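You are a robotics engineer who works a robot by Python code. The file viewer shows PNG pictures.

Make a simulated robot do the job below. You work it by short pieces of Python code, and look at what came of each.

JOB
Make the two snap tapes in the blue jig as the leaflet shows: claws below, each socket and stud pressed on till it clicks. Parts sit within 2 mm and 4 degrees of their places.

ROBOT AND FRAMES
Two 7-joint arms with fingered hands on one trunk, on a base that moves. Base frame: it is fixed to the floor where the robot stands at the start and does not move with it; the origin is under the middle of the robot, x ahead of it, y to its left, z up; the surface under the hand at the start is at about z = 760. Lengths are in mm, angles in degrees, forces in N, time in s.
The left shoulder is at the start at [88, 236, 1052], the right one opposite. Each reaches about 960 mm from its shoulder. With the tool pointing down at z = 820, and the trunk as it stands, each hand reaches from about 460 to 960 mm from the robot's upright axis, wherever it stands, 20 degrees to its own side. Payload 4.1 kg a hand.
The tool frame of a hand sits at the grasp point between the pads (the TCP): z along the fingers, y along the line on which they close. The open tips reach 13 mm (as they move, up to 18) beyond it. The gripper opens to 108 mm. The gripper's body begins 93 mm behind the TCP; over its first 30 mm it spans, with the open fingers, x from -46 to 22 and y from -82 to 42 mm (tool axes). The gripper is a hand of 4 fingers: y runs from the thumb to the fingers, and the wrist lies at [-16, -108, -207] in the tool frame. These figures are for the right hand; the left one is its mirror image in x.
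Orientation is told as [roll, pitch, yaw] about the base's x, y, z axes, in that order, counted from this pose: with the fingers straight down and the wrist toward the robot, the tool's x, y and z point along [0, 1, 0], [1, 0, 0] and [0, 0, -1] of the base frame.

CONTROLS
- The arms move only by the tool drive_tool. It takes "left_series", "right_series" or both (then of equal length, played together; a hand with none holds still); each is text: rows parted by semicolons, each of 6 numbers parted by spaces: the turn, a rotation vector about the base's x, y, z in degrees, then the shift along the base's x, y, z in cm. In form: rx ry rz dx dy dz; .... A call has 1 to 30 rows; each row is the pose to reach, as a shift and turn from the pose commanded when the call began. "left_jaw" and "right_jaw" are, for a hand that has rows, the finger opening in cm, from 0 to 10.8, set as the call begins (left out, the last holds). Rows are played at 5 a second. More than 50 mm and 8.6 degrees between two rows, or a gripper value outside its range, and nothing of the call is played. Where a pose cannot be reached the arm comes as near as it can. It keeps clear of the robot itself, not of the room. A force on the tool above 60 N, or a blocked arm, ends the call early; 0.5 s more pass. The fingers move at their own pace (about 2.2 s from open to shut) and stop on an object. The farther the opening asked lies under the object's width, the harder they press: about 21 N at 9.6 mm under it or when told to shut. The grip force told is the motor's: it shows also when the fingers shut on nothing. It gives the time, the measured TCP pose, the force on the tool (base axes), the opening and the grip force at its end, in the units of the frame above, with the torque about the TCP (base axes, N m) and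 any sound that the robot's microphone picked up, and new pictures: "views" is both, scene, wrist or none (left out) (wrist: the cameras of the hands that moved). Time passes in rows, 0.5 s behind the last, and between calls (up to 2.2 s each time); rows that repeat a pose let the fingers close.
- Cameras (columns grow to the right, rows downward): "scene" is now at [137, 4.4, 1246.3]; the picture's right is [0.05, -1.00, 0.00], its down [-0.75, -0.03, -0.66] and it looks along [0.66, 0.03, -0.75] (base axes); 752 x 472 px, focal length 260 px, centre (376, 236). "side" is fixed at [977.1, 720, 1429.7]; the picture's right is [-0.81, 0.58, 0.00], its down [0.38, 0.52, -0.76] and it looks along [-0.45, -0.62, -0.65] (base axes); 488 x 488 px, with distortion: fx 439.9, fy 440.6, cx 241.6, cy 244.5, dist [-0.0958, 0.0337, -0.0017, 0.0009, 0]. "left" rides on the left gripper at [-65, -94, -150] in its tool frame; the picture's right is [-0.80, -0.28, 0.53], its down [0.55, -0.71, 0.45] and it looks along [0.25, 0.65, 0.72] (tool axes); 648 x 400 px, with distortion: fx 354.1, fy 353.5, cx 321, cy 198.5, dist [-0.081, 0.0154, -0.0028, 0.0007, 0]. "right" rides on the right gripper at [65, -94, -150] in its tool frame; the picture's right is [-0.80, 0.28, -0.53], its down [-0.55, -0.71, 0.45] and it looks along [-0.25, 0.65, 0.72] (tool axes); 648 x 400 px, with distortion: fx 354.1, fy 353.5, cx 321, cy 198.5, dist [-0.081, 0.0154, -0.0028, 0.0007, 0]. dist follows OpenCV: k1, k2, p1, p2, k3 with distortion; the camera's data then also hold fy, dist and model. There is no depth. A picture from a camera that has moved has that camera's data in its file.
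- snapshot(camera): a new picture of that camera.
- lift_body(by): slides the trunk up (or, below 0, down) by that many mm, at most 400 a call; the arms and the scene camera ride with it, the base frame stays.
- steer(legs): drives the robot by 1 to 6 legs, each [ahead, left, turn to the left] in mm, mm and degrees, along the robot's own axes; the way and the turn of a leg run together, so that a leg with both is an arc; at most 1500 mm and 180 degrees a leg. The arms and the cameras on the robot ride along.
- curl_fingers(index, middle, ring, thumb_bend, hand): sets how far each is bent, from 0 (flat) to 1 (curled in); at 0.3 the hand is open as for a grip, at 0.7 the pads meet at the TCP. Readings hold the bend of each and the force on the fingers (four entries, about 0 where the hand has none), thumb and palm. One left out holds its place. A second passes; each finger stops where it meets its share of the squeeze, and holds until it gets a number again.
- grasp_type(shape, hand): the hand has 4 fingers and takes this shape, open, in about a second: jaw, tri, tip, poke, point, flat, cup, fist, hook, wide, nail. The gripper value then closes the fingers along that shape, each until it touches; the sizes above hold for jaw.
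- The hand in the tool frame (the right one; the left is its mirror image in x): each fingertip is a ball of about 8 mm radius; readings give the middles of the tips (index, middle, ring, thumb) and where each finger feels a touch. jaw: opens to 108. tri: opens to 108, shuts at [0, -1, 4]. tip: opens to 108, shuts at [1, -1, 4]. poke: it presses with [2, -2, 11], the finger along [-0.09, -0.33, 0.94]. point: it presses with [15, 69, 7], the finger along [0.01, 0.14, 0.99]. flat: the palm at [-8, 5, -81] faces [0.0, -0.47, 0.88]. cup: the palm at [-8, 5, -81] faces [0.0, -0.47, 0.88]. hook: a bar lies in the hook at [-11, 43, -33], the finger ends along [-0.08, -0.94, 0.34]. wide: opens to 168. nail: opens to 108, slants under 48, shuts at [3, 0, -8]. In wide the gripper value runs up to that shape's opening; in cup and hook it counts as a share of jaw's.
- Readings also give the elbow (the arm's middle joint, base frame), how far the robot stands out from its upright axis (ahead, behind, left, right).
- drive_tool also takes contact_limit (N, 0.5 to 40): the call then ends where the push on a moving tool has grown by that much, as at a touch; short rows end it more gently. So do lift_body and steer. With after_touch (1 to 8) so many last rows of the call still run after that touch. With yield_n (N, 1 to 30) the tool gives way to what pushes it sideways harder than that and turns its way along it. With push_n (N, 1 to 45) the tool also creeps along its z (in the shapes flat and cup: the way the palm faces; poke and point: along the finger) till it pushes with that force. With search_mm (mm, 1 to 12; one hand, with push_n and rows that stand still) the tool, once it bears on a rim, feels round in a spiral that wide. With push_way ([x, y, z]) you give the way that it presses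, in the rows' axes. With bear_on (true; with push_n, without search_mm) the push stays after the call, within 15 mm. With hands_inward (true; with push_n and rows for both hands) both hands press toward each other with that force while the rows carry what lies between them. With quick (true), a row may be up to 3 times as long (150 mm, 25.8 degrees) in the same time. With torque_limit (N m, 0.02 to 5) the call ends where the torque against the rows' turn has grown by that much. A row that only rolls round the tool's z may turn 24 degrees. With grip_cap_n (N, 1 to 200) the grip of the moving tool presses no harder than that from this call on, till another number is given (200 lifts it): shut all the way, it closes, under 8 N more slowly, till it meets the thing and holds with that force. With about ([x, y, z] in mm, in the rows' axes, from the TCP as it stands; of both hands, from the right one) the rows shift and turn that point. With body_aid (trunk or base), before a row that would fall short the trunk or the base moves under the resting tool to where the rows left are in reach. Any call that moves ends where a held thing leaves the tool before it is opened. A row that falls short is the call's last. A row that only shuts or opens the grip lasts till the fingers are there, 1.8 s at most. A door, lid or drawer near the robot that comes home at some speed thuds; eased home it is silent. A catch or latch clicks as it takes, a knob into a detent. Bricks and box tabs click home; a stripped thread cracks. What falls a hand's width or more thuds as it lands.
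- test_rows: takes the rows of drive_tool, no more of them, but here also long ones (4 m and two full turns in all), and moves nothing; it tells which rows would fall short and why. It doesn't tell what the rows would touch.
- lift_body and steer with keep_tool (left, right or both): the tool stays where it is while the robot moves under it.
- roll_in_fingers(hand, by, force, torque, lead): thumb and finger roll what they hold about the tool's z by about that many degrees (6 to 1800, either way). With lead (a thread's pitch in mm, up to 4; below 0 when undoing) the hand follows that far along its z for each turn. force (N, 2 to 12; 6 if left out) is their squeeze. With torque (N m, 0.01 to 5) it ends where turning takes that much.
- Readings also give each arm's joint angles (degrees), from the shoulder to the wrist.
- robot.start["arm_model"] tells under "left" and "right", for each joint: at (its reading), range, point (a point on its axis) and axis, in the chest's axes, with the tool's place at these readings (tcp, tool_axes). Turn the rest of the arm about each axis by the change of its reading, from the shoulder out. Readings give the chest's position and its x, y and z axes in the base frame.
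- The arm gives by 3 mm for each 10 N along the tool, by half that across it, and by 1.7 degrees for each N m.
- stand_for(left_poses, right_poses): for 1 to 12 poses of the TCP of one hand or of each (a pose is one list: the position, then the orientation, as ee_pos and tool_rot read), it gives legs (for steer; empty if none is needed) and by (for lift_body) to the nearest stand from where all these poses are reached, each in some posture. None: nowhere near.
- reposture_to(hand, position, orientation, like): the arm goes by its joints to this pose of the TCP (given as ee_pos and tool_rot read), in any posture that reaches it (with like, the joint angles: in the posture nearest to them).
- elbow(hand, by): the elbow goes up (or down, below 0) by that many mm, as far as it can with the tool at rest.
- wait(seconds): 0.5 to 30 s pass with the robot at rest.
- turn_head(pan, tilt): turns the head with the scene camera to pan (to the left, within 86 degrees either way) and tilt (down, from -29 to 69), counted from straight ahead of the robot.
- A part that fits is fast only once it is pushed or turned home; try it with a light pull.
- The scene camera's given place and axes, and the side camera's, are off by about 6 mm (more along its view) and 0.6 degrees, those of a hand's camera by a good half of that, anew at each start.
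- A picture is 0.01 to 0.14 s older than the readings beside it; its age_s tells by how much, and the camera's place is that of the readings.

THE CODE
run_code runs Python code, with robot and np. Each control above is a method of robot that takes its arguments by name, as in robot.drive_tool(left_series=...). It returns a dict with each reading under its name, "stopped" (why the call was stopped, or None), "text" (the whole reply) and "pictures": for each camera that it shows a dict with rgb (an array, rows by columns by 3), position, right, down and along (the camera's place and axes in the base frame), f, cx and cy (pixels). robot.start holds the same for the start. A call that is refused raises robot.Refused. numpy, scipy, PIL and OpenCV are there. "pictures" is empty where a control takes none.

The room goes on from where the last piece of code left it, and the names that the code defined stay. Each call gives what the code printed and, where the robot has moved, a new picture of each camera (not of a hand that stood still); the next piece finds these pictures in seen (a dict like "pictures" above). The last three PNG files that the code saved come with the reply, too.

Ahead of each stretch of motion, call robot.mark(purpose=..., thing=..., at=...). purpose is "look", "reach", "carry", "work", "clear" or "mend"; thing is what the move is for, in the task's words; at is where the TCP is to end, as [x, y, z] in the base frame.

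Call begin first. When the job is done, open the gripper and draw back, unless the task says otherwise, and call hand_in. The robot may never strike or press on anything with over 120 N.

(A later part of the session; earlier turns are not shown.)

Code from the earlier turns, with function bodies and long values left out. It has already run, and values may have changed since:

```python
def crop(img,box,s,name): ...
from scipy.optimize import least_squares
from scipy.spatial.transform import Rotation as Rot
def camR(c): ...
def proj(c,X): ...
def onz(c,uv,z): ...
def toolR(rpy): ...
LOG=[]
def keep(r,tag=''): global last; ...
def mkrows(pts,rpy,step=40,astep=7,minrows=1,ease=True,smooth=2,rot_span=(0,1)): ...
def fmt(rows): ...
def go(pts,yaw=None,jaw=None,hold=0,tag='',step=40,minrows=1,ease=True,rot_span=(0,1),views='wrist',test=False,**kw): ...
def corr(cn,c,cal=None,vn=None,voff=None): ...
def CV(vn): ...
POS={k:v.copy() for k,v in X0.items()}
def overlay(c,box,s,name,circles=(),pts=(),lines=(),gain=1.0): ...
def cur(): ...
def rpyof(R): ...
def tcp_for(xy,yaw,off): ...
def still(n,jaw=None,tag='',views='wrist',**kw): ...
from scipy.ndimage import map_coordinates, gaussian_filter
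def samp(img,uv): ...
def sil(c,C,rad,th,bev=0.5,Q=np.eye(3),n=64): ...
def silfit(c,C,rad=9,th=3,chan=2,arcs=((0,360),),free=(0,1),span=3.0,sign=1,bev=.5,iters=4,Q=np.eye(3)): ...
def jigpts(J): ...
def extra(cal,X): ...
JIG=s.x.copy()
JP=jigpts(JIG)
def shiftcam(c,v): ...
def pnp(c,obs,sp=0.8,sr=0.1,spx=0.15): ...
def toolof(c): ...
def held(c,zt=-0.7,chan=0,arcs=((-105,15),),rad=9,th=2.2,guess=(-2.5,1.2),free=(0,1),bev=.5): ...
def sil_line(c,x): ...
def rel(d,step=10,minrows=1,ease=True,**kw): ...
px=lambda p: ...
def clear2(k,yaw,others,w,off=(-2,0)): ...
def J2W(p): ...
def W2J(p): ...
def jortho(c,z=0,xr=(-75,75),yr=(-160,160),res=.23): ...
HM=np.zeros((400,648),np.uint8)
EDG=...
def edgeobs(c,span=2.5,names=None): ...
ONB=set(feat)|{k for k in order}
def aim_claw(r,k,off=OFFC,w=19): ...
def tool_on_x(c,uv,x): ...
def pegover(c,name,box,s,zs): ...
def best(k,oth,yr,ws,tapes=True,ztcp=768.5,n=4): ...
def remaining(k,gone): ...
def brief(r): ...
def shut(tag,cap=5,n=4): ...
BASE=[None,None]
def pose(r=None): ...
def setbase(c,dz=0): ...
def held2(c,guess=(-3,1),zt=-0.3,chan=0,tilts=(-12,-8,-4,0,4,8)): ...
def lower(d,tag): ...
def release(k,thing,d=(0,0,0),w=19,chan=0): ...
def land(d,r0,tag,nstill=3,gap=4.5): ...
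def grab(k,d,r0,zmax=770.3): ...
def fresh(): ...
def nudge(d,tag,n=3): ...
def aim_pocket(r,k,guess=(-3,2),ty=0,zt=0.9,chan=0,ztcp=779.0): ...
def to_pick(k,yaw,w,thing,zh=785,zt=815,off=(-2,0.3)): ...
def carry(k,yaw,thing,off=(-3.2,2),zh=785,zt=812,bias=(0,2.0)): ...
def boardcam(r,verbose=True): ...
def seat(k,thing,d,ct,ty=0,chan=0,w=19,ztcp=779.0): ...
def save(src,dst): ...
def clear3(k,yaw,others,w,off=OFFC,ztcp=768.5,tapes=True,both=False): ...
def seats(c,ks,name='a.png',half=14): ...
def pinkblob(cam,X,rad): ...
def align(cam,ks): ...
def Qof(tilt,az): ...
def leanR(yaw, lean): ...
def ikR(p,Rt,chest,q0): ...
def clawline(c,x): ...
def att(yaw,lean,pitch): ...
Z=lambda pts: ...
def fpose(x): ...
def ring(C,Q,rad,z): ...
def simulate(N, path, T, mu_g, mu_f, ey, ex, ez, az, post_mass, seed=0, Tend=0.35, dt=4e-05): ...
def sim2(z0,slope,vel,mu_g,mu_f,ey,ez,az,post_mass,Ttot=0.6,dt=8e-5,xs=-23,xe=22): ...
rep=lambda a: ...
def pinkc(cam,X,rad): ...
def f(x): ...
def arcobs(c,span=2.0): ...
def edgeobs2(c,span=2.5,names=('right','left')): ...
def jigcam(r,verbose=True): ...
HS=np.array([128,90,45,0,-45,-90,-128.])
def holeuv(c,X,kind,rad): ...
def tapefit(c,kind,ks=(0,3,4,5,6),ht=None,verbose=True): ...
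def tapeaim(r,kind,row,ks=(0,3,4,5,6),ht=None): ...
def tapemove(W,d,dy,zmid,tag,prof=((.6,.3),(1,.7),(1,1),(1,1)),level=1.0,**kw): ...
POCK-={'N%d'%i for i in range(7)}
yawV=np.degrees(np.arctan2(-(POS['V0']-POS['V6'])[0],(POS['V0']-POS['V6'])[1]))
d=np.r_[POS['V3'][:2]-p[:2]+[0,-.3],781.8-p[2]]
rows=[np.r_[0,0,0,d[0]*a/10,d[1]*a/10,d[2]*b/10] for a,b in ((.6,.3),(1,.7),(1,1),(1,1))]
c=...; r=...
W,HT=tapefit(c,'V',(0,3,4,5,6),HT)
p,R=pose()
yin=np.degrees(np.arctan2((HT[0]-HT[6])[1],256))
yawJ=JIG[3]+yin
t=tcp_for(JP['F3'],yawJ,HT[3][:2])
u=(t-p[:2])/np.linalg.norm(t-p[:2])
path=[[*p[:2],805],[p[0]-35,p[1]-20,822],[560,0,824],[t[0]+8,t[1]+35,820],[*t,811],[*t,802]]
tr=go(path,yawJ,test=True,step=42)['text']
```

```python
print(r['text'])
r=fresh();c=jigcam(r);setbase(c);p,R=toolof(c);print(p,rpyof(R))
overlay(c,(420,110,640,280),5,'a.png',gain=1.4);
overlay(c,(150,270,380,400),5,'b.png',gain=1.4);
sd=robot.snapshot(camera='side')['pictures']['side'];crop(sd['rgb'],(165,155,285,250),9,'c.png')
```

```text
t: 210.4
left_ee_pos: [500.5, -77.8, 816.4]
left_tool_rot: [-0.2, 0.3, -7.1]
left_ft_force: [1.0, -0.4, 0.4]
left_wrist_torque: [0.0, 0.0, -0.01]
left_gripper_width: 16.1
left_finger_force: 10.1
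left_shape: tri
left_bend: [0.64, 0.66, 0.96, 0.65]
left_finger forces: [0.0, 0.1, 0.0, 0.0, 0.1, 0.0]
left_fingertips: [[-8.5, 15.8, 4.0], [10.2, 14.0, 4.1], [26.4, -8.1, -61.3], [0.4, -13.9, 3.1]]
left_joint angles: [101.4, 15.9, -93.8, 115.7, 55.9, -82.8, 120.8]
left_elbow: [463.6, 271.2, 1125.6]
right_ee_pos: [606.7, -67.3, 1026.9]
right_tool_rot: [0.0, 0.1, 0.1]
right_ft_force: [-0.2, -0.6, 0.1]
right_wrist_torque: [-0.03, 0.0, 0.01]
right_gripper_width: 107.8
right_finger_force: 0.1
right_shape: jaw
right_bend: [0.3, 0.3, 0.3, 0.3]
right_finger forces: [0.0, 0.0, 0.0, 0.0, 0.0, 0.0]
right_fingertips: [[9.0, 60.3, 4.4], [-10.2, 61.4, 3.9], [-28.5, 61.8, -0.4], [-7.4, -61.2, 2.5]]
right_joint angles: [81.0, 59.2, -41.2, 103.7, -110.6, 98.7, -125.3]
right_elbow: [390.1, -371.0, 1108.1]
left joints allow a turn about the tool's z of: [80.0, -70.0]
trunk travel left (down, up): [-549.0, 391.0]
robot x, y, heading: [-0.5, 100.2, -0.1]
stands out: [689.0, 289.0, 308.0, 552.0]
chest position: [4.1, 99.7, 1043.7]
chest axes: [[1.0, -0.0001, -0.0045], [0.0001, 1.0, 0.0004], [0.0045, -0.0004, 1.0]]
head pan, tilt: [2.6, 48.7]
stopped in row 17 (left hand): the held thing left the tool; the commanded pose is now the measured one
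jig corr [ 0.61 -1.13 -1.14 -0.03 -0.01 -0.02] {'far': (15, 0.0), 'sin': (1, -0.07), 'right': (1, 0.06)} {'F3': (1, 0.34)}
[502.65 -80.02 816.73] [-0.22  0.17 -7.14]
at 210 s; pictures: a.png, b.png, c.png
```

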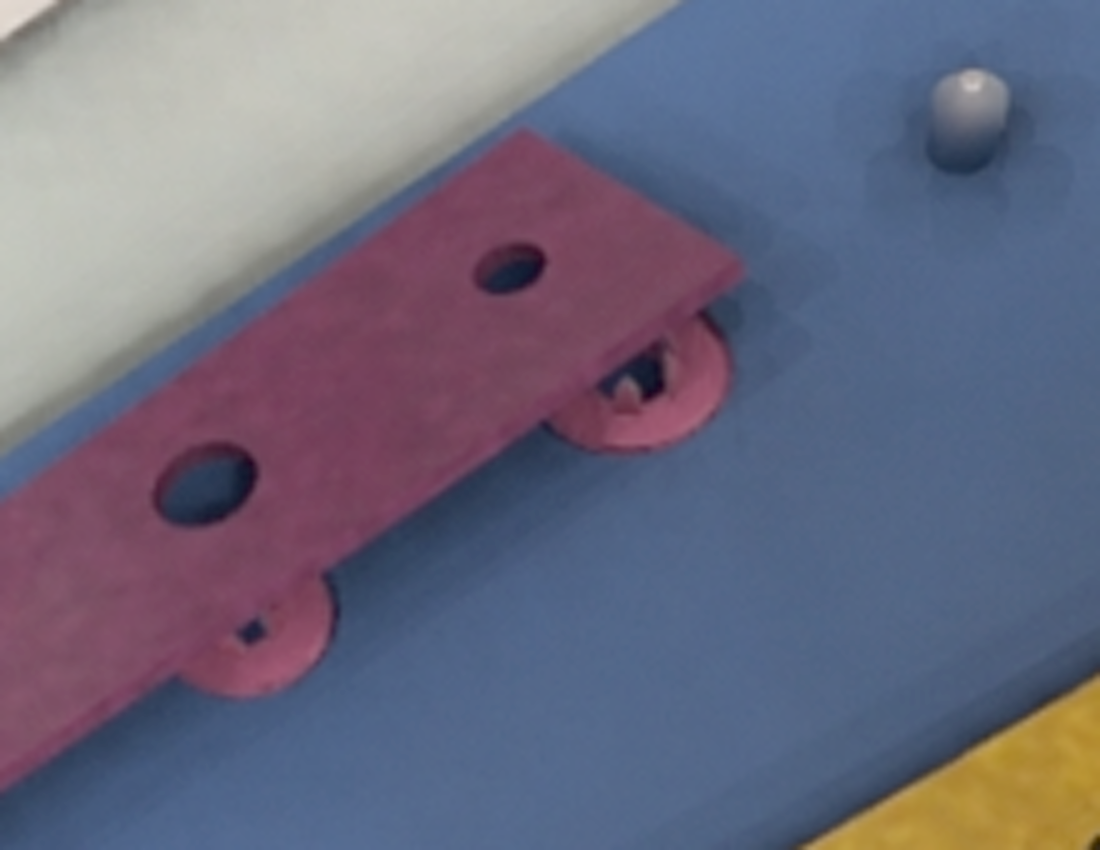

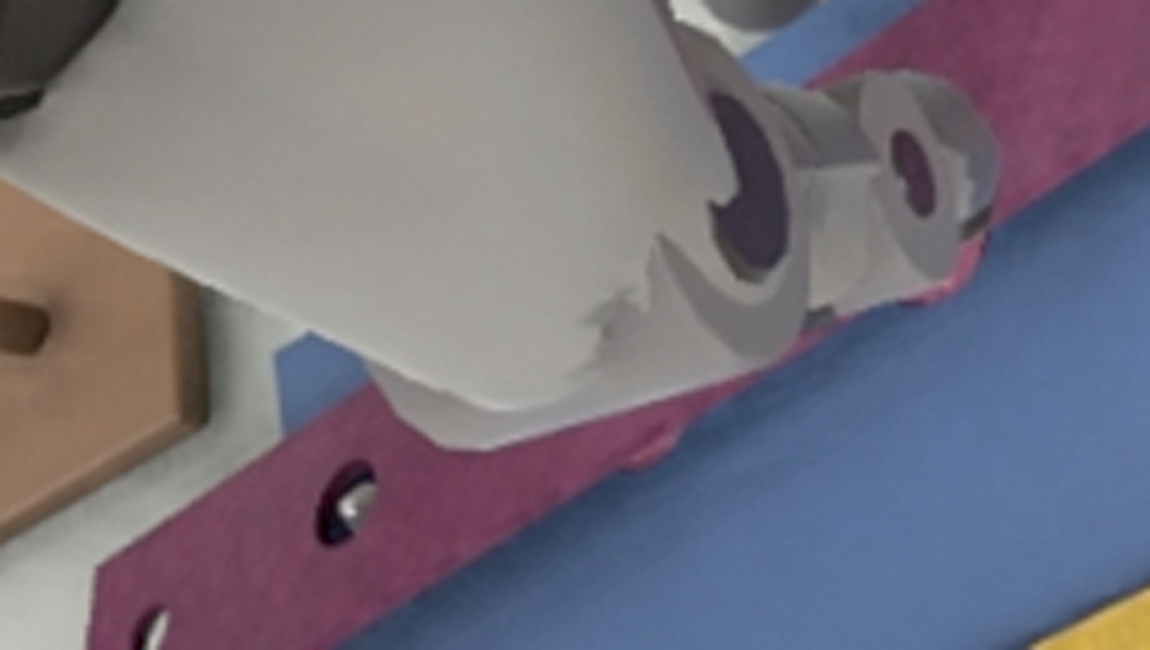

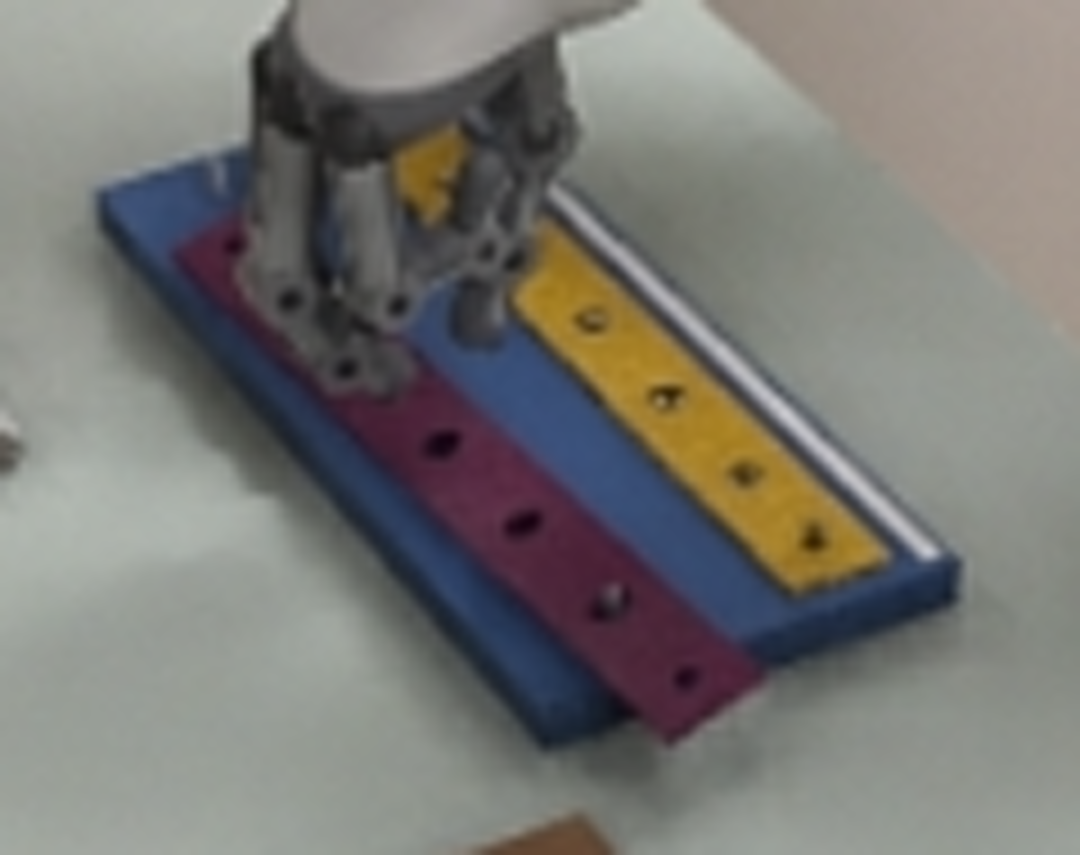

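```python
def tapeR(x): # yaw about z, pitch (left end up), roll (far edge up); tape axes: u along (+left), v across (+far), w up
    return Rot.from_euler('z',x[3],degrees=True).as_matrix()@Rot.from_euler('x',x[4],degrees=True).as_matrix()@Rot.from_euler('y',-x[5],degrees=True).as_matrix()
def tapeW(x,P): return x[:3]+np.atleast_2d(P)@tapeR(x).T    # P = (across, along, up), origin: middle of the top face
def tapescore(rgb,kind):
    f=rgb.astype(float)
    return (f[...,0]-f[...,2]) if kind=='Y' else (f[...,0]+f[...,2]*.45-f[...,1]*1.45)
def tapeedges(c,x,kind,dims,free=(0,1,2,3,4,5),span=2.0,mask=None,iters=3,fd=(),pri=None,ks=range(7)):
    sc=tapescore(c['rgb'],kind);x=np.r_[x,dims].astype(float);free=list(free)+[6+i for i in fd];x0=x.copy()
    def pts(x):
        hw,hl,th,rb,rs=x[6:];P=[];N=[];G=[]
        for s in np.arange(-136,137,8): P+=[(hw,s,0),(-hw,s,-th)];N+=[(1,0,0),(-1,0,0)];G+=['far','near']
        for s in np.arange(-12,13,4): P+=[(s,hl,0),(s,-hl,0)];N+=[(0,1,0),(0,-1,0)];G+=['L','R']
        cam=(c['position']-x0[:3])@tapeR(x0)
        for i in ks:
            v=cam[:2]-[0,HS[i]];a0=np.arctan2(v[1],v[0]);rr=rs if i in(0,6) else rb
            for a in a0+np.radians(np.arange(-75,76,15)): P.append((rr*np.cos(a),HS[i]+rr*np.sin(a),0));N.append((-np.cos(a),-np.sin(a),0));G.append('h%d'%i)
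        return np.array(P,float),np.array(N,float),np.array(G)
    for it in range(iters):
        P,N,G=pts(x);ss=np.arange(-span,span+.01,.05)
        Q=tapeW(x,(P[:,None,:]+ss[None,:,None]*N[:,None,:]).reshape(-1,3));uv=proj(c,Q).reshape(len(P),len(ss),2)
        ok=(uv[...,0].min(1)>2)&(uv[...,0].max(1)<645)&(uv[...,1].min(1)>2)&(uv[...,1].max(1)<397)
        uvc=np.clip(uv,0,[646,398]);v=gaussian_filter(samp(sc,uvc),(0,3),mode='nearest');d=-np.gradient(v,axis=1);j=d.argmax(1)
        inn=np.median(v[:,0][ok&(v[:,0]>15)]);ar=np.arange(len(P))
        ok&=(j>3)&(j<len(ss)-4)&(v[:,0]>inn*.6)&(v[:,-1]<v[:,0]*.55)
        if mask is not None: ok&=samp(mask.astype(float),uvc).max(1)==0
        T=uv[ar,j];n2=uv[:,-1]-uv[:,0];tg=proj(c,tapeW(x,P+np.cross(N,[0,0,1.])*.5))-proj(c,tapeW(x,P));tg/=np.linalg.norm(tg,axis=1)[:,None];n2=np.c_[-tg[:,1],tg[:,0]]
        def f(y):
            z=x.copy();z[free]=y;res=(((proj(c,tapeW(z,pts(z)[0]))-T)*n2).sum(1)/.3)[ok]
            return np.r_[res,[(z[i]-m)/s for i,m,s in (pri or [])]]
        s=least_squares(f,x[free],loss='soft_l1');x[free]=s.x;span=max(1.2,span*.7)
    sd=np.sqrt(np.diag(np.linalg.pinv(s.jac.T@s.jac)))
    print('n',{g:int((ok&(G==g)).sum()) for g in np.unique(G)},'med px',round(np.median(abs(s.fun))*.3,2),'sd',sd)
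    return x
def tapelines(x,dims=None):
    hw,hl,th,rb,rs=x[6:11] if dims is None else dims;s=np.linspace(0,1,20)[:,None];L=[]
    C=np.array([(hw,hl,0),(hw,-hl,0),(-hw,-hl,0),(-hw,hl,0),(hw,hl,0)])
    L.append((tapeW(x,np.vstack([C[i]+(C[i+1]-C[i])*s for i in range(4)])),(0,255,0)))
    a=np.linspace(0,2*np.pi,40)
    for i in range(7):
        rr=rs if i in(0,6) else rb;L.append((tapeW(x,np.c_[rr*np.cos(a),HS[i]+rr*np.sin(a),0*a]),(0,255,0)))
    return L
rv_=[rr for tg,rr in LOG if tg=='V hover'][-1];ONB|={'V%d'%i for i in range(7)};cv=boardcam(rv_);ONB-={'V%d'%i for i in range(7)}
xv=tapeedges(cv,np.r_[POS['V3'][:2],779,yawV,0,0],'V',[15.5,143,2.5,5.6,3.5],free=(0,1,2,3,4),fd=(0,1,2,3,4));print(xv)
ry=[rr for tg,rr in LOG if tg=='Y open'][-1];cy=jigcam(ry)
xy_=tapeedges(cy,np.r_[JP['N3'][:2],779,JIG[3],0,0],'Y',[15.5,143,2.5,5.6,3.5],free=(0,1,2,3,4),fd=(0,1,2,3,4));print(xy_,W2J(xy_[:3]))
```

```text
board marks ['V0', 'V3', 'V4', 'V5', 'V6'] corr [ 0.27  0.27 -0.84 -0.01  0.01  0.  ] maxerr 0.25
n {np.str_('L'): 6, np.str_('R'): 7, np.str_('far'): 25, np.str_('h0'): 11, np.str_('h1'): 0, np.str_('h2'): 0, np.str_('h3'): 11, np.str_('h4'): 11, np.str_('h5'): 11, np.str_('h6'): 11, np.str_('near'): 22} med px 0.12 sd [0.06 0.04 0.14 0.03 0.04 0.1  0.11 0.37 0.06 0.07]
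[846.11 214.83 777.98  -7.48  -0.05   0.    15.97 141.98   3.06   5.6    3.52]
jig corr [ 1.03 -0.14 -0.45  0.07  0.05 -0.01] {'far': (14, -0.14), 'sin': (14, -0.1), 'sout': (13, 0.0), 'left': (6, 0.02), 'right': (12, 0.02)} {'F2': (2, 0.09), 'F3': (3, 0.01), 'F4': (10, 0.05), 'F5': (10, 0.1)}
n {np.str_('L'): 5, np.str_('R'): 7, np.str_('far'): 26, np.str_('h0'): 11, np.str_('h1'): 5, np.str_('h2'): 0, np.str_('h3'): 6, np.str_('h4'): 11, np.str_('h5'): 11, np.str_('h6'): 11, np.str_('near'): 22} med px 0.15 sd [0.06 0.04 0.14 0.03 0.05 0.1  0.11 0.38 0.06 0.08]
[432.62 -99.22 779.39  -6.13   0.02   0.    15.93 142.06   2.64   5.72   3.65] [-31.88  -0.57   2.79]
at 210 s; pictures: none, as the robot has not moved
```

```python
DIM=[15.95,142,3.0,5.62,3.55]
uv=np.array([(524.4,135.2),(568.6,162.2),(521.6,163.2),(460.6,206.4),(169.0,383.2),(219.2,370.2),(180,396),(392.3,254)])
P=np.array([(15.95,-142,0),(-15.95,-142,0),(0,-128,0),(0,-90,0),(15.95,142,0),(0,90,0),(0,128,0),(0,-45,0)])
s=least_squares(lambda x:(proj(c,tapeW(x,P))-uv).ravel(),np.r_[505,-65,787,-6,0,0]);print(s.x,np.abs(s.fun).max())
xt=tapeedges(c,s.x,'V',DIM);print(xt,W2J(xt[:3]))
for i in range(7): print(i,W2J(tapeW(xt,(0,HS[i],0)))[0])
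overlay(c,(150,100,648,400),2,'a.png',lines=tapelines(xt),circles=[(JP['F%d'%i],9.65,(255,0,0)) for i in range(1,6)],gain=1.4);
overlay(c,(370,110,640,300),4,'b.png',lines=tapelines(xt),circles=[(JP['F%d'%i],9.65,(255,255,0)) for i in range(1,6)],gain=1.4);
```

```text
[507.16 -65.94 783.77  -3.1    0.56 -13.39] 0.6085442038509541
n {np.str_('L'): 2, np.str_('R'): 7, np.str_('far'): 26, np.str_('h0'): 6, np.str_('h1'): 11, np.str_('h2'): 0, np.str_('h3'): 0, np.str_('h4'): 11, np.str_('h5'): 11, np.str_('h6'): 11, np.str_('near'): 18} med px 0.25 sd [0.06 0.07 0.1  0.05 0.07 0.2 ]
[507.27 -65.81 784.38  -3.08   0.56 -14.59  15.95 142.     3.     5.62   3.55] [38.83 40.54  7.79]
0 [ 32.16 168.36   9.04]
1 [ 34.14 130.42   8.67]
2 [36.49 85.48  8.23]
3 [38.83 40.54  7.79]
4 [41.17 -4.39  7.35]
5 [ 43.52 -49.33   6.9 ]
6 [ 45.5  -87.28   6.53]
at 210 s; pictures: a.png, b.png
```

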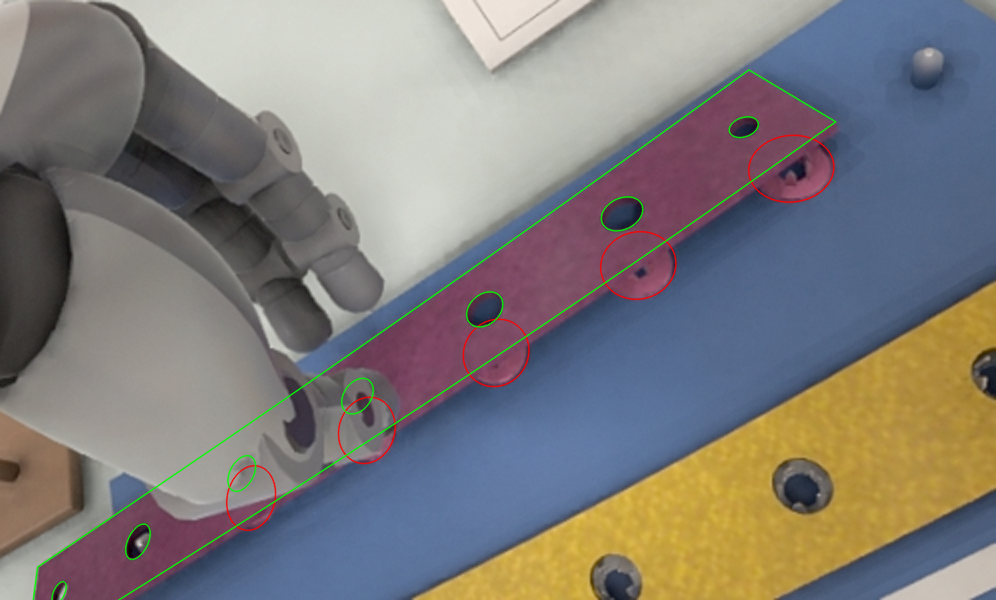

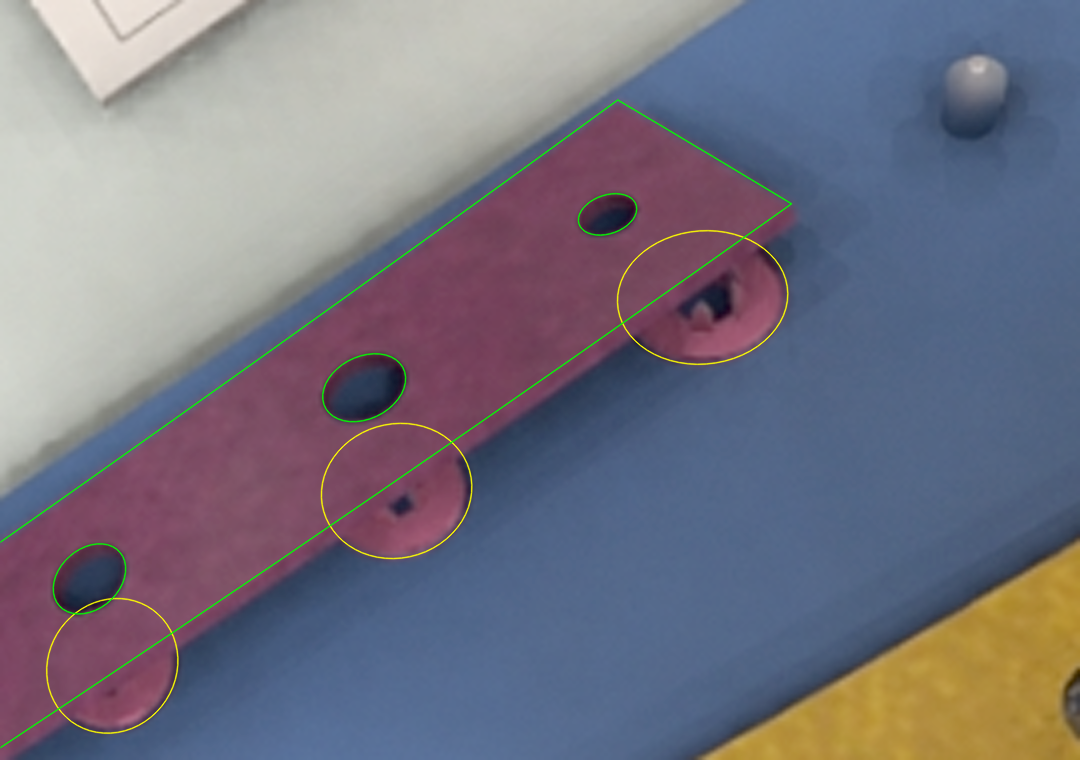

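```python
for tg,rr in LOG:
    if rr.get('left_shape')=='nail' and rr.get('left_gripper_width',0)>28: print(tg,rr['left_gripper_width'],rr['left_fingertips'][0],rr['left_fingertips'][3])
cen=tapeW(xt,(0,0,-1.5))[0];rpyT=[0.3,8,xt[3]];RT=toolR(rpyT)
tg_=cen-RT@np.array([-1.8,0.8,-1.4]);print(cen,tg_)
hov=tg_-RT[:,2]*17
print(go([hov],rpyT,test=True)['text'][:40],go([tg_],rpyT,test=True)['text'][:40],hov)
```

```text
nail 103.8 [-1.2, 59.7, 3.6] [7.3, -61.2, 2.3]
in1 28.1 [-1.7, 21.7, -8.1] [0.0, -21.7, -9.6]
hoverW5 28.1 [-1.7, 21.7, -8.1] [0.0, -21.7, -9.6]
W5 down 28.1 [-1.7, 21.7, -8.1] [0.0, -21.7, -9.6]
W5 press 28.1 [-1.7, 21.7, -8.1] [0.0, -21.7, -9.6]
W5 press2 28.1 [-1.9, 21.3, -7.8] [0.0, -21.7, -9.6]
flip hover 28.9 [0.0, 22.3, -7.8] [0.7, -22.5, -8.9]
flip low 28.9 [0.0, 22.3, -7.8] [0.7, -22.5, -8.9]
flip open 35.8 [-1.2, 25.2, -7.1] [1.1, -26.5, -9.1]
snap 35.8 [-1.2, 25.2, -7.1] [1.1, -26.5, -9.1]
flick start 35.8 [-1.2, 25.2, -7.1] [1.1, -26.5, -9.1]
flick centre 35.8 [-1.2, 25.2, -7.1] [1.1, -26.5, -9.1]
snap 35.8 [-1.2, 25.2, -7.1] [1.1, -26.5, -9.1]
flick 35.8 [-1.2, 25.2, -7.1] [1.1, -26.5, -9.1]
snap 35.8 [-1.2, 25.2, -7.1] [1.1, -26.5, -9.1]
snap 35.8 [-1.2, 25.2, -7.1] [1.1, -26.5, -9.1]
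[506.89 -65.78 782.93] [506.01 -63.92 781.67]
every row is in reach
left fingertips at every row is in reach
left fingertips at [508.37 -64.14 798.5 ]
at 210 s; pictures: scene, side
```

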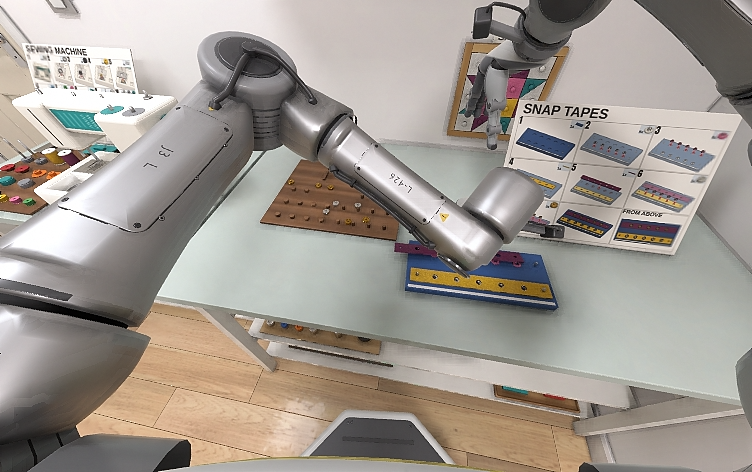

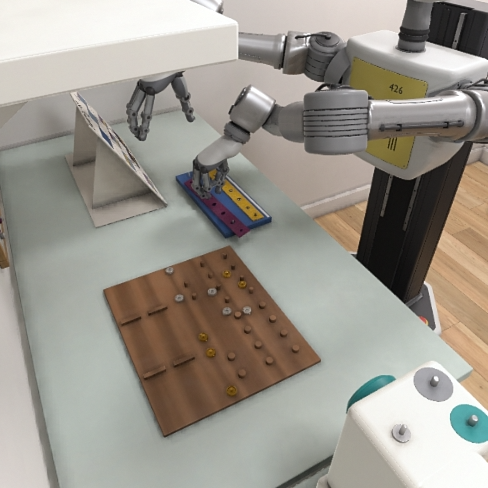

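```python
rpyT=[0.3,7,xt[3]];RT=toolR(rpyT);OFT=np.array([-1.0,0.3,-1.4])
tg_=cen-RT@OFT;hov=tg_-RT[:,2]*17
robot.mark(purpose='mend',thing='fallen purple tape',at=list(tg_))
b=pose()
r=keep(robot.grasp_type(shape='nail',hand='left'),'nail');BASE[0]=last;BASE[1]=b
r=go([hov+[1,0,10],hov],rpyT,jaw=36,minrows=8,hold=1,tag='V2 hover');print(r['left_fingertips'])
c=jigcam(r);setbase(c);p,R=toolof(c);print(p,rpyof(R))
xt2=tapeedges(c,xt[:6],'V',DIM);print(xt2,W2J(xt2[:3]))
overlay(c,(150,60,648,400),2,'a.png',lines=tapelines(xt2),gain=1.4);
```

```text
t 213.7 stop None pos [508.2  -64.02 798.26] rot [ 0.82  6.73 -3.01] F [-0.4, -0.5, -0.1] T [0.02, -0.02, -0.03] w 36.6 g 0.0 ff [0.1, 0.1, 0.1, 0.0, 0.1, 0.0]
   tips [-1.2, 25.8, -8.2] [0.6, -27.1, -9.0] touch None meanF None
[[-1.2, 25.8, -8.2], [8.0, -3.6, -51.5], [26.8, -8.6, -59.6], [0.6, -27.1, -9.0]]
jig corr [ 0.61 -0.72 -0.49  0.06  0.01 -0.16] {'far': (11, 0.05), 'left': (1, -0.06)} {'F2': (3, -0.4)}
[508.97 -64.78 797.82] [ 0.89  6.74 -3.16]
n {np.str_('L'): 6, np.str_('R'): 7, np.str_('far'): 25, np.str_('h0'): 11, np.str_('h1'): 5, np.str_('h2'): 0, np.str_('h3'): 11, np.str_('h4'): 11, np.str_('h5'): 11, np.str_('h6'): 11, np.str_('near'): 17} med px 0.18 sd [0.04 0.05 0.08 0.03 0.05 0.18]
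[507.93 -64.84 784.07  -3.29   0.56 -14.32  15.95 142.     3.     5.62   3.55] [39.38 41.58  7.48]
at 214 s; pictures: scene, left, side, a.png
```

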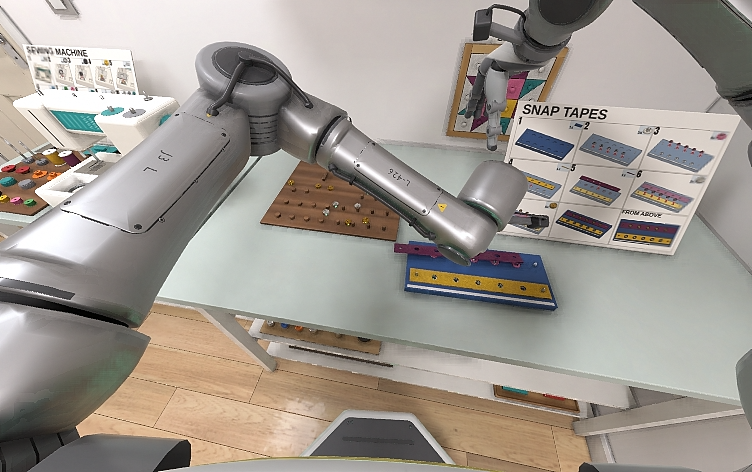

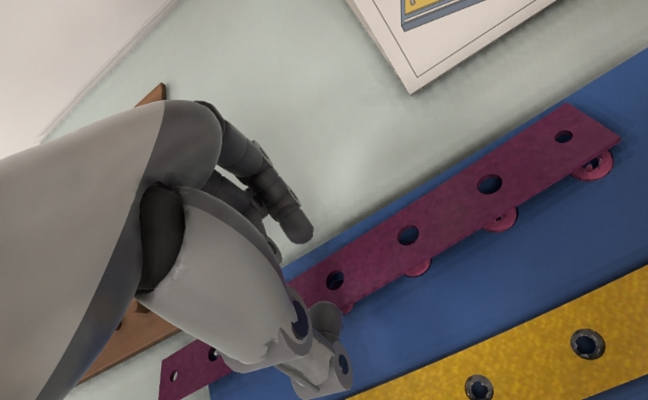

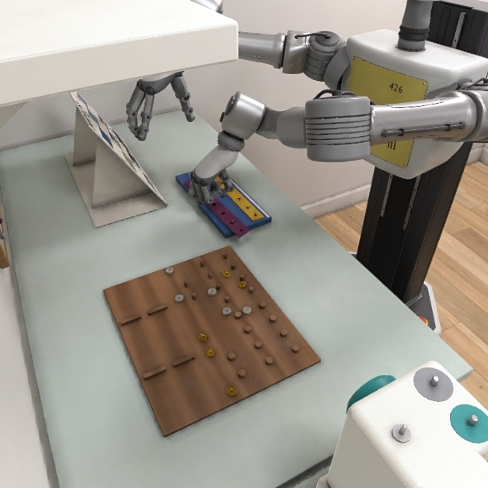

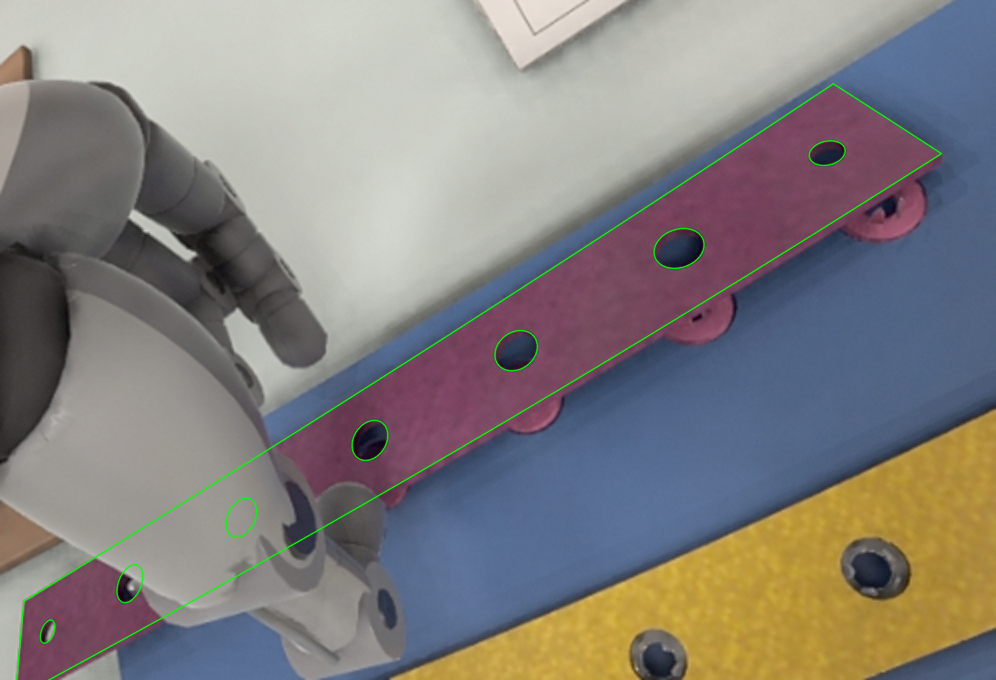

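```python
PLACED={'Y':np.r_[xy_[:6],DIM]};COVER=set()   # placed tapes as landmarks; holes covered by parts
def tapeobs(c,x,kind,span=2.0):
    sc=tapescore(c['rgb'],kind);hw,hl,th,rb,rs=x[6:];P=[];N=[];G=[]
    cam=(c['position']-x[:3])@tapeR(x)
    for s in np.arange(-136,137,8):
        P+=[(hw,s,-th if cam[0]>hw else 0),(-hw,s,-th if cam[0]<-hw else 0)];N+=[(1,0,0),(-1,0,0)];G+=['far','near']
    for s in np.arange(-12,13,4): P+=[(s,hl,-th if cam[1]>hl else 0),(s,-hl,-th if cam[1]<-hl else 0)];N+=[(0,1,0),(0,-1,0)];G+=['L','R']
    for i in range(1,6):
        if kind+str(i) in COVER: continue
        v=cam[:2]-[0,HS[i]];a0=np.arctan2(v[1],v[0])
        for a in a0+np.radians(np.arange(-75,76,15)): P.append((rb*np.cos(a),HS[i]+rb*np.sin(a),0));N.append((-np.cos(a),-np.sin(a),0));G.append('h%d'%i)
    P=np.array(P,float);N=np.array(N,float);G=np.array(G);ss=np.arange(-span,span+.01,.05)
    Pw=tapeW(x,P);Xc=(Pw-c['position'])@camR(c).T
    uv=proj(c,tapeW(x,(P[:,None,:]+ss[None,:,None]*N[:,None,:]).reshape(-1,3))).reshape(len(P),len(ss),2)
    ok=(uv[...,0].min(1)>2)&(uv[...,0].max(1)<645)&(uv[...,1].min(1)>2)&(uv[...,1].max(1)<397)&(np.hypot(Xc[:,0],Xc[:,1])<1.2*Xc[:,2])
    uvc=np.clip(uv,0,[646,398]);v=gaussian_filter(samp(sc,uvc),(0,3),mode='nearest');j=(-np.gradient(v,axis=1)).argmax(1)
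    if (ok&(v[:,0]>15)).sum()<3: return None
    inn=np.median(v[:,0][ok&(v[:,0]>15)])
    ok&=(j>3)&(j<len(ss)-4)&(v[:,0]>inn*.6)&(v[:,-1]<v[:,0]*.55)&(samp(HM.astype(float),uvc).max(1)==0)
    if not ok.any(): return None
    T=uv[np.arange(len(P)),j];tg=proj(c,tapeW(x,P+np.cross(N,[0,0,1.])*.5))-proj(c,Pw);tg/=np.linalg.norm(tg,axis=1)[:,None]
    G=G[ok];w=np.array([.3*np.sqrt((G==g).sum()/3+.5) for g in G])
    return Pw[ok],T[ok],np.c_[-tg[:,1],tg[:,0]][ok],w,G
def jigcam(r,verbose=True):
    c=corr('left',r['pictures']['left']) if 'pictures' in r else r;v=np.zeros(6)
    for it in range(3):
        c1=shiftcam(c,v);sp=2.8 if it==0 else 2
        eo=edgeobs(c1,span=sp,names=('far','sin','sout','sl','sr'))+edgeobs2(c1,sp)
        ao=[a for a in arcobs(c1,2.2 if it==0 else 1.3) if a[3]>0.05]
        to={k:tapeobs(c1,x,k,2.8 if it==0 else 1.5) for k,x in PLACED.items()};to={k:o for k,o in to.items() if o is not None}
        euv=np.array([e[1] for e in eo]);eax=np.array([EDG[e[0]][0] for e in eo]);ev=np.array([EDG[e[0]][1] for e in eo])
        cnt={n:sum(e[0]==n for e in eo) for n in EDG};ew=np.array([(.2 if e[0] in('left','right') else .12)*np.sqrt(cnt[e[0]]/2+.5) for e in eo])
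        auv=np.array([a[1] for a in ao]);aP=np.array([JP[a[0]] for a in ao]);ac={k:sum(a[0]==k for a in ao) for k in POCK};aw=np.array([.15*np.sqrt(ac[a[0]]/3+.5)/a[2] for a in ao])
        er=lambda c2:W2J(onz(c2,euv,JIG[2]))[np.arange(len(eo)),eax]-ev
        ar=lambda c2:np.linalg.norm((onz(c2,auv,JIG[2])-aP)[:,:2],axis=1)-9.65
        tr=lambda c2,o:((proj(c2,o[0])-o[1])*o[2]).sum(1)
        def f(v):
            c2=shiftcam(c,v);res=[v[:3]/1.0,v[3:]/.1]
            if eo: res.append(er(c2)/ew)
            if ao: res.append(ar(c2)/aw)
            for o in to.values(): res.append(tr(c2,o)/o[3])
            return np.concatenate(res)
        v=least_squares(f,v,loss='soft_l1',f_scale=2).x
    c2=shiftcam(c,v)
    if verbose:
        e1=er(c2) if eo else [];e2=ar(c2) if ao else []
        print('jig corr',v,{n:(cnt[n],round(float(np.median([e_ for e_,o in zip(e1,eo) if o[0]==n])),2)) for n in EDG if cnt[n]},'arcs',len(ao),round(float(np.median(np.abs(e2))),2) if ao else '',{k:(len(o[0]),round(float(np.median(abs(tr(c2,o)))),2)) for k,o in to.items()})
    return c2
c=jigcam(r);setbase(c);p,R=toolof(c);print(p,rpyof(R))
xt2=tapeedges(c,xt[:6],'V',DIM);print(xt2,W2J(xt2[:3]))
cen=tapeW(xt2,(0,0,-1.5))[0];d=cen-R@OFT-p;print('d',d)
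T_=p+d+(np.array(r['left_fingertips'])[[0,3]])@R.T;print('tips in tape frame',(T_-xt2[:3])@tapeR(xt2),'jig',W2J(T_))
```

```text
jig corr [-0.05 -1.87  0.19  0.11 -0.02 -0.04] {'far': (11, 0.05), 'left': (1, -0.09)} arcs 2 0.43 {'Y': (38, 0.26)}
[508.25 -65.66 798.59] [ 0.93  6.72 -3.03]
n {np.str_('L'): 6, np.str_('R'): 7, np.str_('far'): 25, np.str_('h0'): 11, np.str_('h1'): 5, np.str_('h2'): 0, np.str_('h3'): 11, np.str_('h4'): 11, np.str_('h5'): 11, np.str_('h6'): 11, np.str_('near'): 17} med px 0.17 sd [0.04 0.05 0.08 0.03 0.05 0.18]
[507.22 -65.72 784.82  -3.16   0.63 -14.28  15.95 142.     3.     5.62   3.55] [38.77 40.63  8.22]
d [ -1.8    1.02 -16.57]
tips in tape frame [[ 24.38  -0.21   8.6 ]
 [-28.16   1.54   2.44]] jig [[64.5  41.7  10.54]
 [12.04 40.71 17.55]]
at 214 s; pictures: none, as the robot has not moved
```

```python
r=land(d+[0.9,0,-1.3],r,'V2 land')
c=jigcam(r);setbase(c);p,R=toolof(c);print(p,rpyof(R))
xt2=tapeedges(c,xt2[:6],'V',DIM);print(xt2,W2J(xt2[:3]))
T_=p+(np.array(r['left_fingertips'])[[0,3]])@R.T;print('tips in tape frame',(T_-xt2[:3])@tapeR(xt2),'jig',W2J(T_))
overlay(c,(250,190,410,350),6,'a.png',gain=1.4);
```

```text
t 215.1 stop None pos [507.08 -63.65 780.66] rot [ 0.76  6.6  -3.03] F [0.8, -0.4, 4.4] T [0.01, -0.1, 0.01] w 36.4 g 0.1 ff [4.3, 0.0, 0.0, 0.0, 0.0, 0.1]
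   tips [-1.2, 25.8, -8.2] [0.6, -27.1, -9.0] touch [[-5.2, 23.4, 1.3], None, None, None] meanF [0.26, 0.02, 1.91]
jig corr [ 0.44 -1.93 -0.06  0.11 -0.    0.01] {'far': (16, 0.08), 'left': (1, -0.07)} arcs 1 0.87 {'Y': (37, 0.21)}
[507.51 -65.27 780.72] [ 0.87  6.6  -3.01]
n {np.str_('L'): 6, np.str_('R'): 7, np.str_('far'): 24, np.str_('h0'): 10, np.str_('h1'): 11, np.str_('h2'): 0, np.str_('h3'): 11, np.str_('h4'): 11, np.str_('h5'): 11, np.str_('h6'): 11, np.str_('near'): 18} med px 0.19 sd [0.04 0.05 0.06 0.03 0.04 0.16]
[507.2  -65.66 784.92  -3.17   0.63 -14.42  15.95 142.     3.     5.62   3.55] [38.75 40.69  8.32]
tips in tape frame [[ 25.77  -0.84   7.63]
 [-26.75   0.88   1.24]] jig [[65.62 41.2   9.28]
 [13.14 40.19 16.19]]
at 215 s; pictures: scene, left, side, a.png
```

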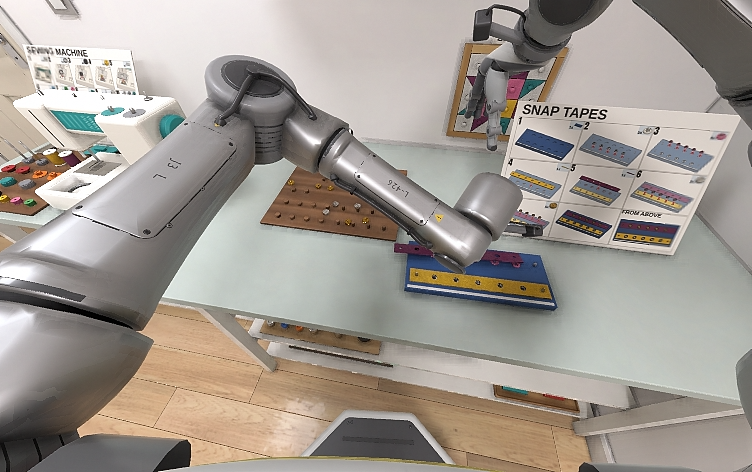

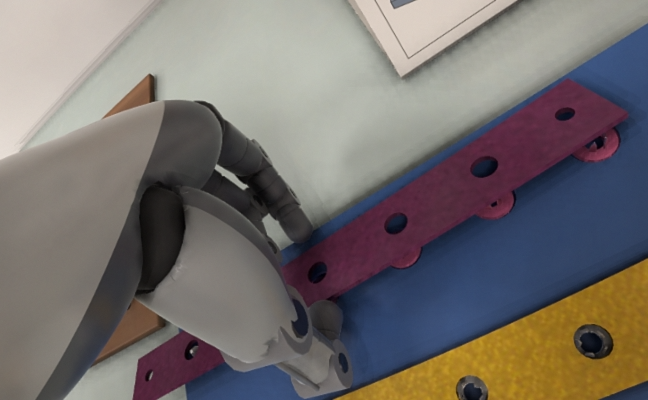

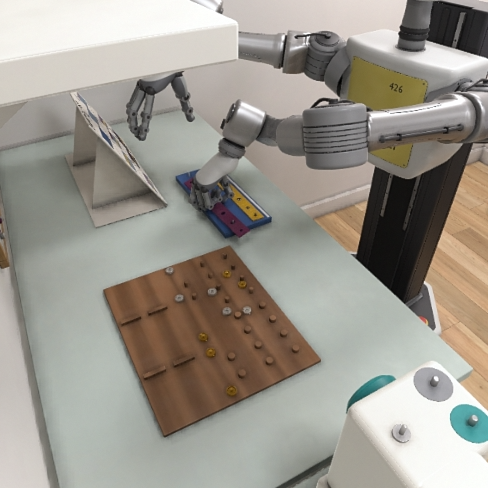

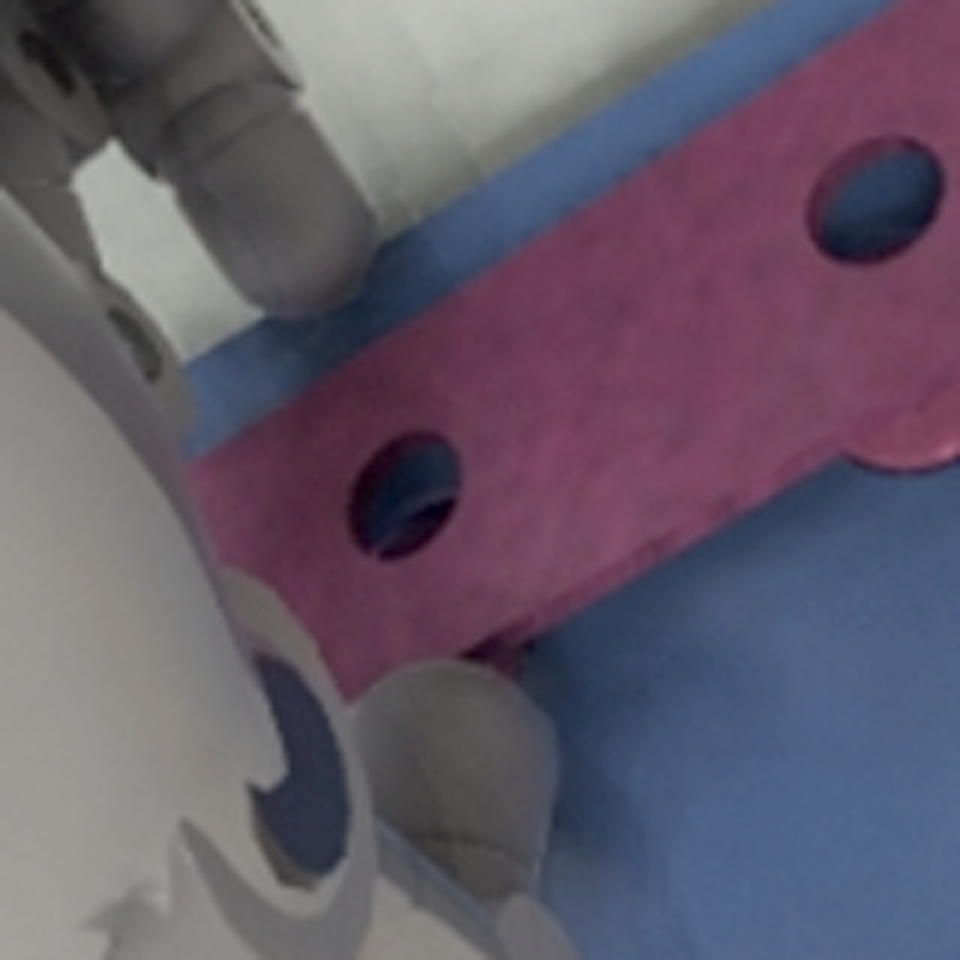

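```python
r=keep(robot.drive_tool(left_series=fmt([np.r_[0,0,0,-.1,0,0]]*4),left_jaw=0,push_n=3,grip_cap_n=5,views='wrist'),'V2 shut');brief(r)
c=jigcam(r);setbase(c,-.5);p,R=toolof(c);print(p,rpyof(R))
xt3=tapeedges(c,xt2[:6],'V',DIM,span=3);print(xt3,W2J(xt3[:3]))
T_=p+(np.array(r['left_fingertips'])[[0,3]])@R.T;print('tips in tape frame',(T_-xt3[:3])@tapeR(xt3),'jig',W2J(T_))
tc=r['left_touch'];print([((p+R@np.array(t))-xt3[:3])@tapeR(xt3) for t in tc if t])
overlay(c,(250,190,410,350),6,'a.png',gain=1.4);
overlay(c,(120,60,648,400),2,'b.png',lines=tapelines(xt3),gain=1.4);
```

```text
t 216.4 stop None pos [504.47 -65.34 780.14] rot [ 0.84  6.76 -3.05] F [0.5, -0.9, 3.1] T [0.01, -0.02, 0.0] w 26.2 g 4.8 ff [4.0, 0.0, 0.1, 0.1, 4.2, 0.1]
   tips [-1.3, 20.9, -8.7] [-0.2, -21.0, -8.5] touch [[1.6, 16.6, -1.2], None, None, [-0.2, -14.6, -7.4]] meanF [0.25, 0.08, 2.33]
jig corr [ 1.02 -0.16  0.35  0.11 -0.01  0.03] {'far': (11, 0.08), 'left': (1, -0.1)} arcs 4 0.1 {'Y': (38, 0.26)}
[505.49 -65.19 780.62] [ 0.94  6.75 -3.01]
n {np.str_('L'): 6, np.str_('R'): 7, np.str_('far'): 24, np.str_('h0'): 10, np.str_('h1'): 11, np.str_('h2'): 0, np.str_('h3'): 11, np.str_('h4'): 11, np.str_('h5'): 11, np.str_('h6'): 11, np.str_('near'): 18} med px 0.19 sd [0.05 0.05 0.07 0.03 0.04 0.14]
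[508.09 -65.83 784.96  -2.3    0.19 -19.76  15.95 142.     3.     5.62   3.55] [39.65 40.62  8.37]
tips in tape frame [[ 17.39  -1.17   8.19]
 [-23.38   0.46  -1.42]] jig [[58.82 40.69 10.19]
 [17.19 39.57 14.93]]
[array([14.91,  1.89, -0.04]), array([-16.89,   0.39,  -1.05])]
at 216 s; pictures: scene, left, side, a.png, b.png
```

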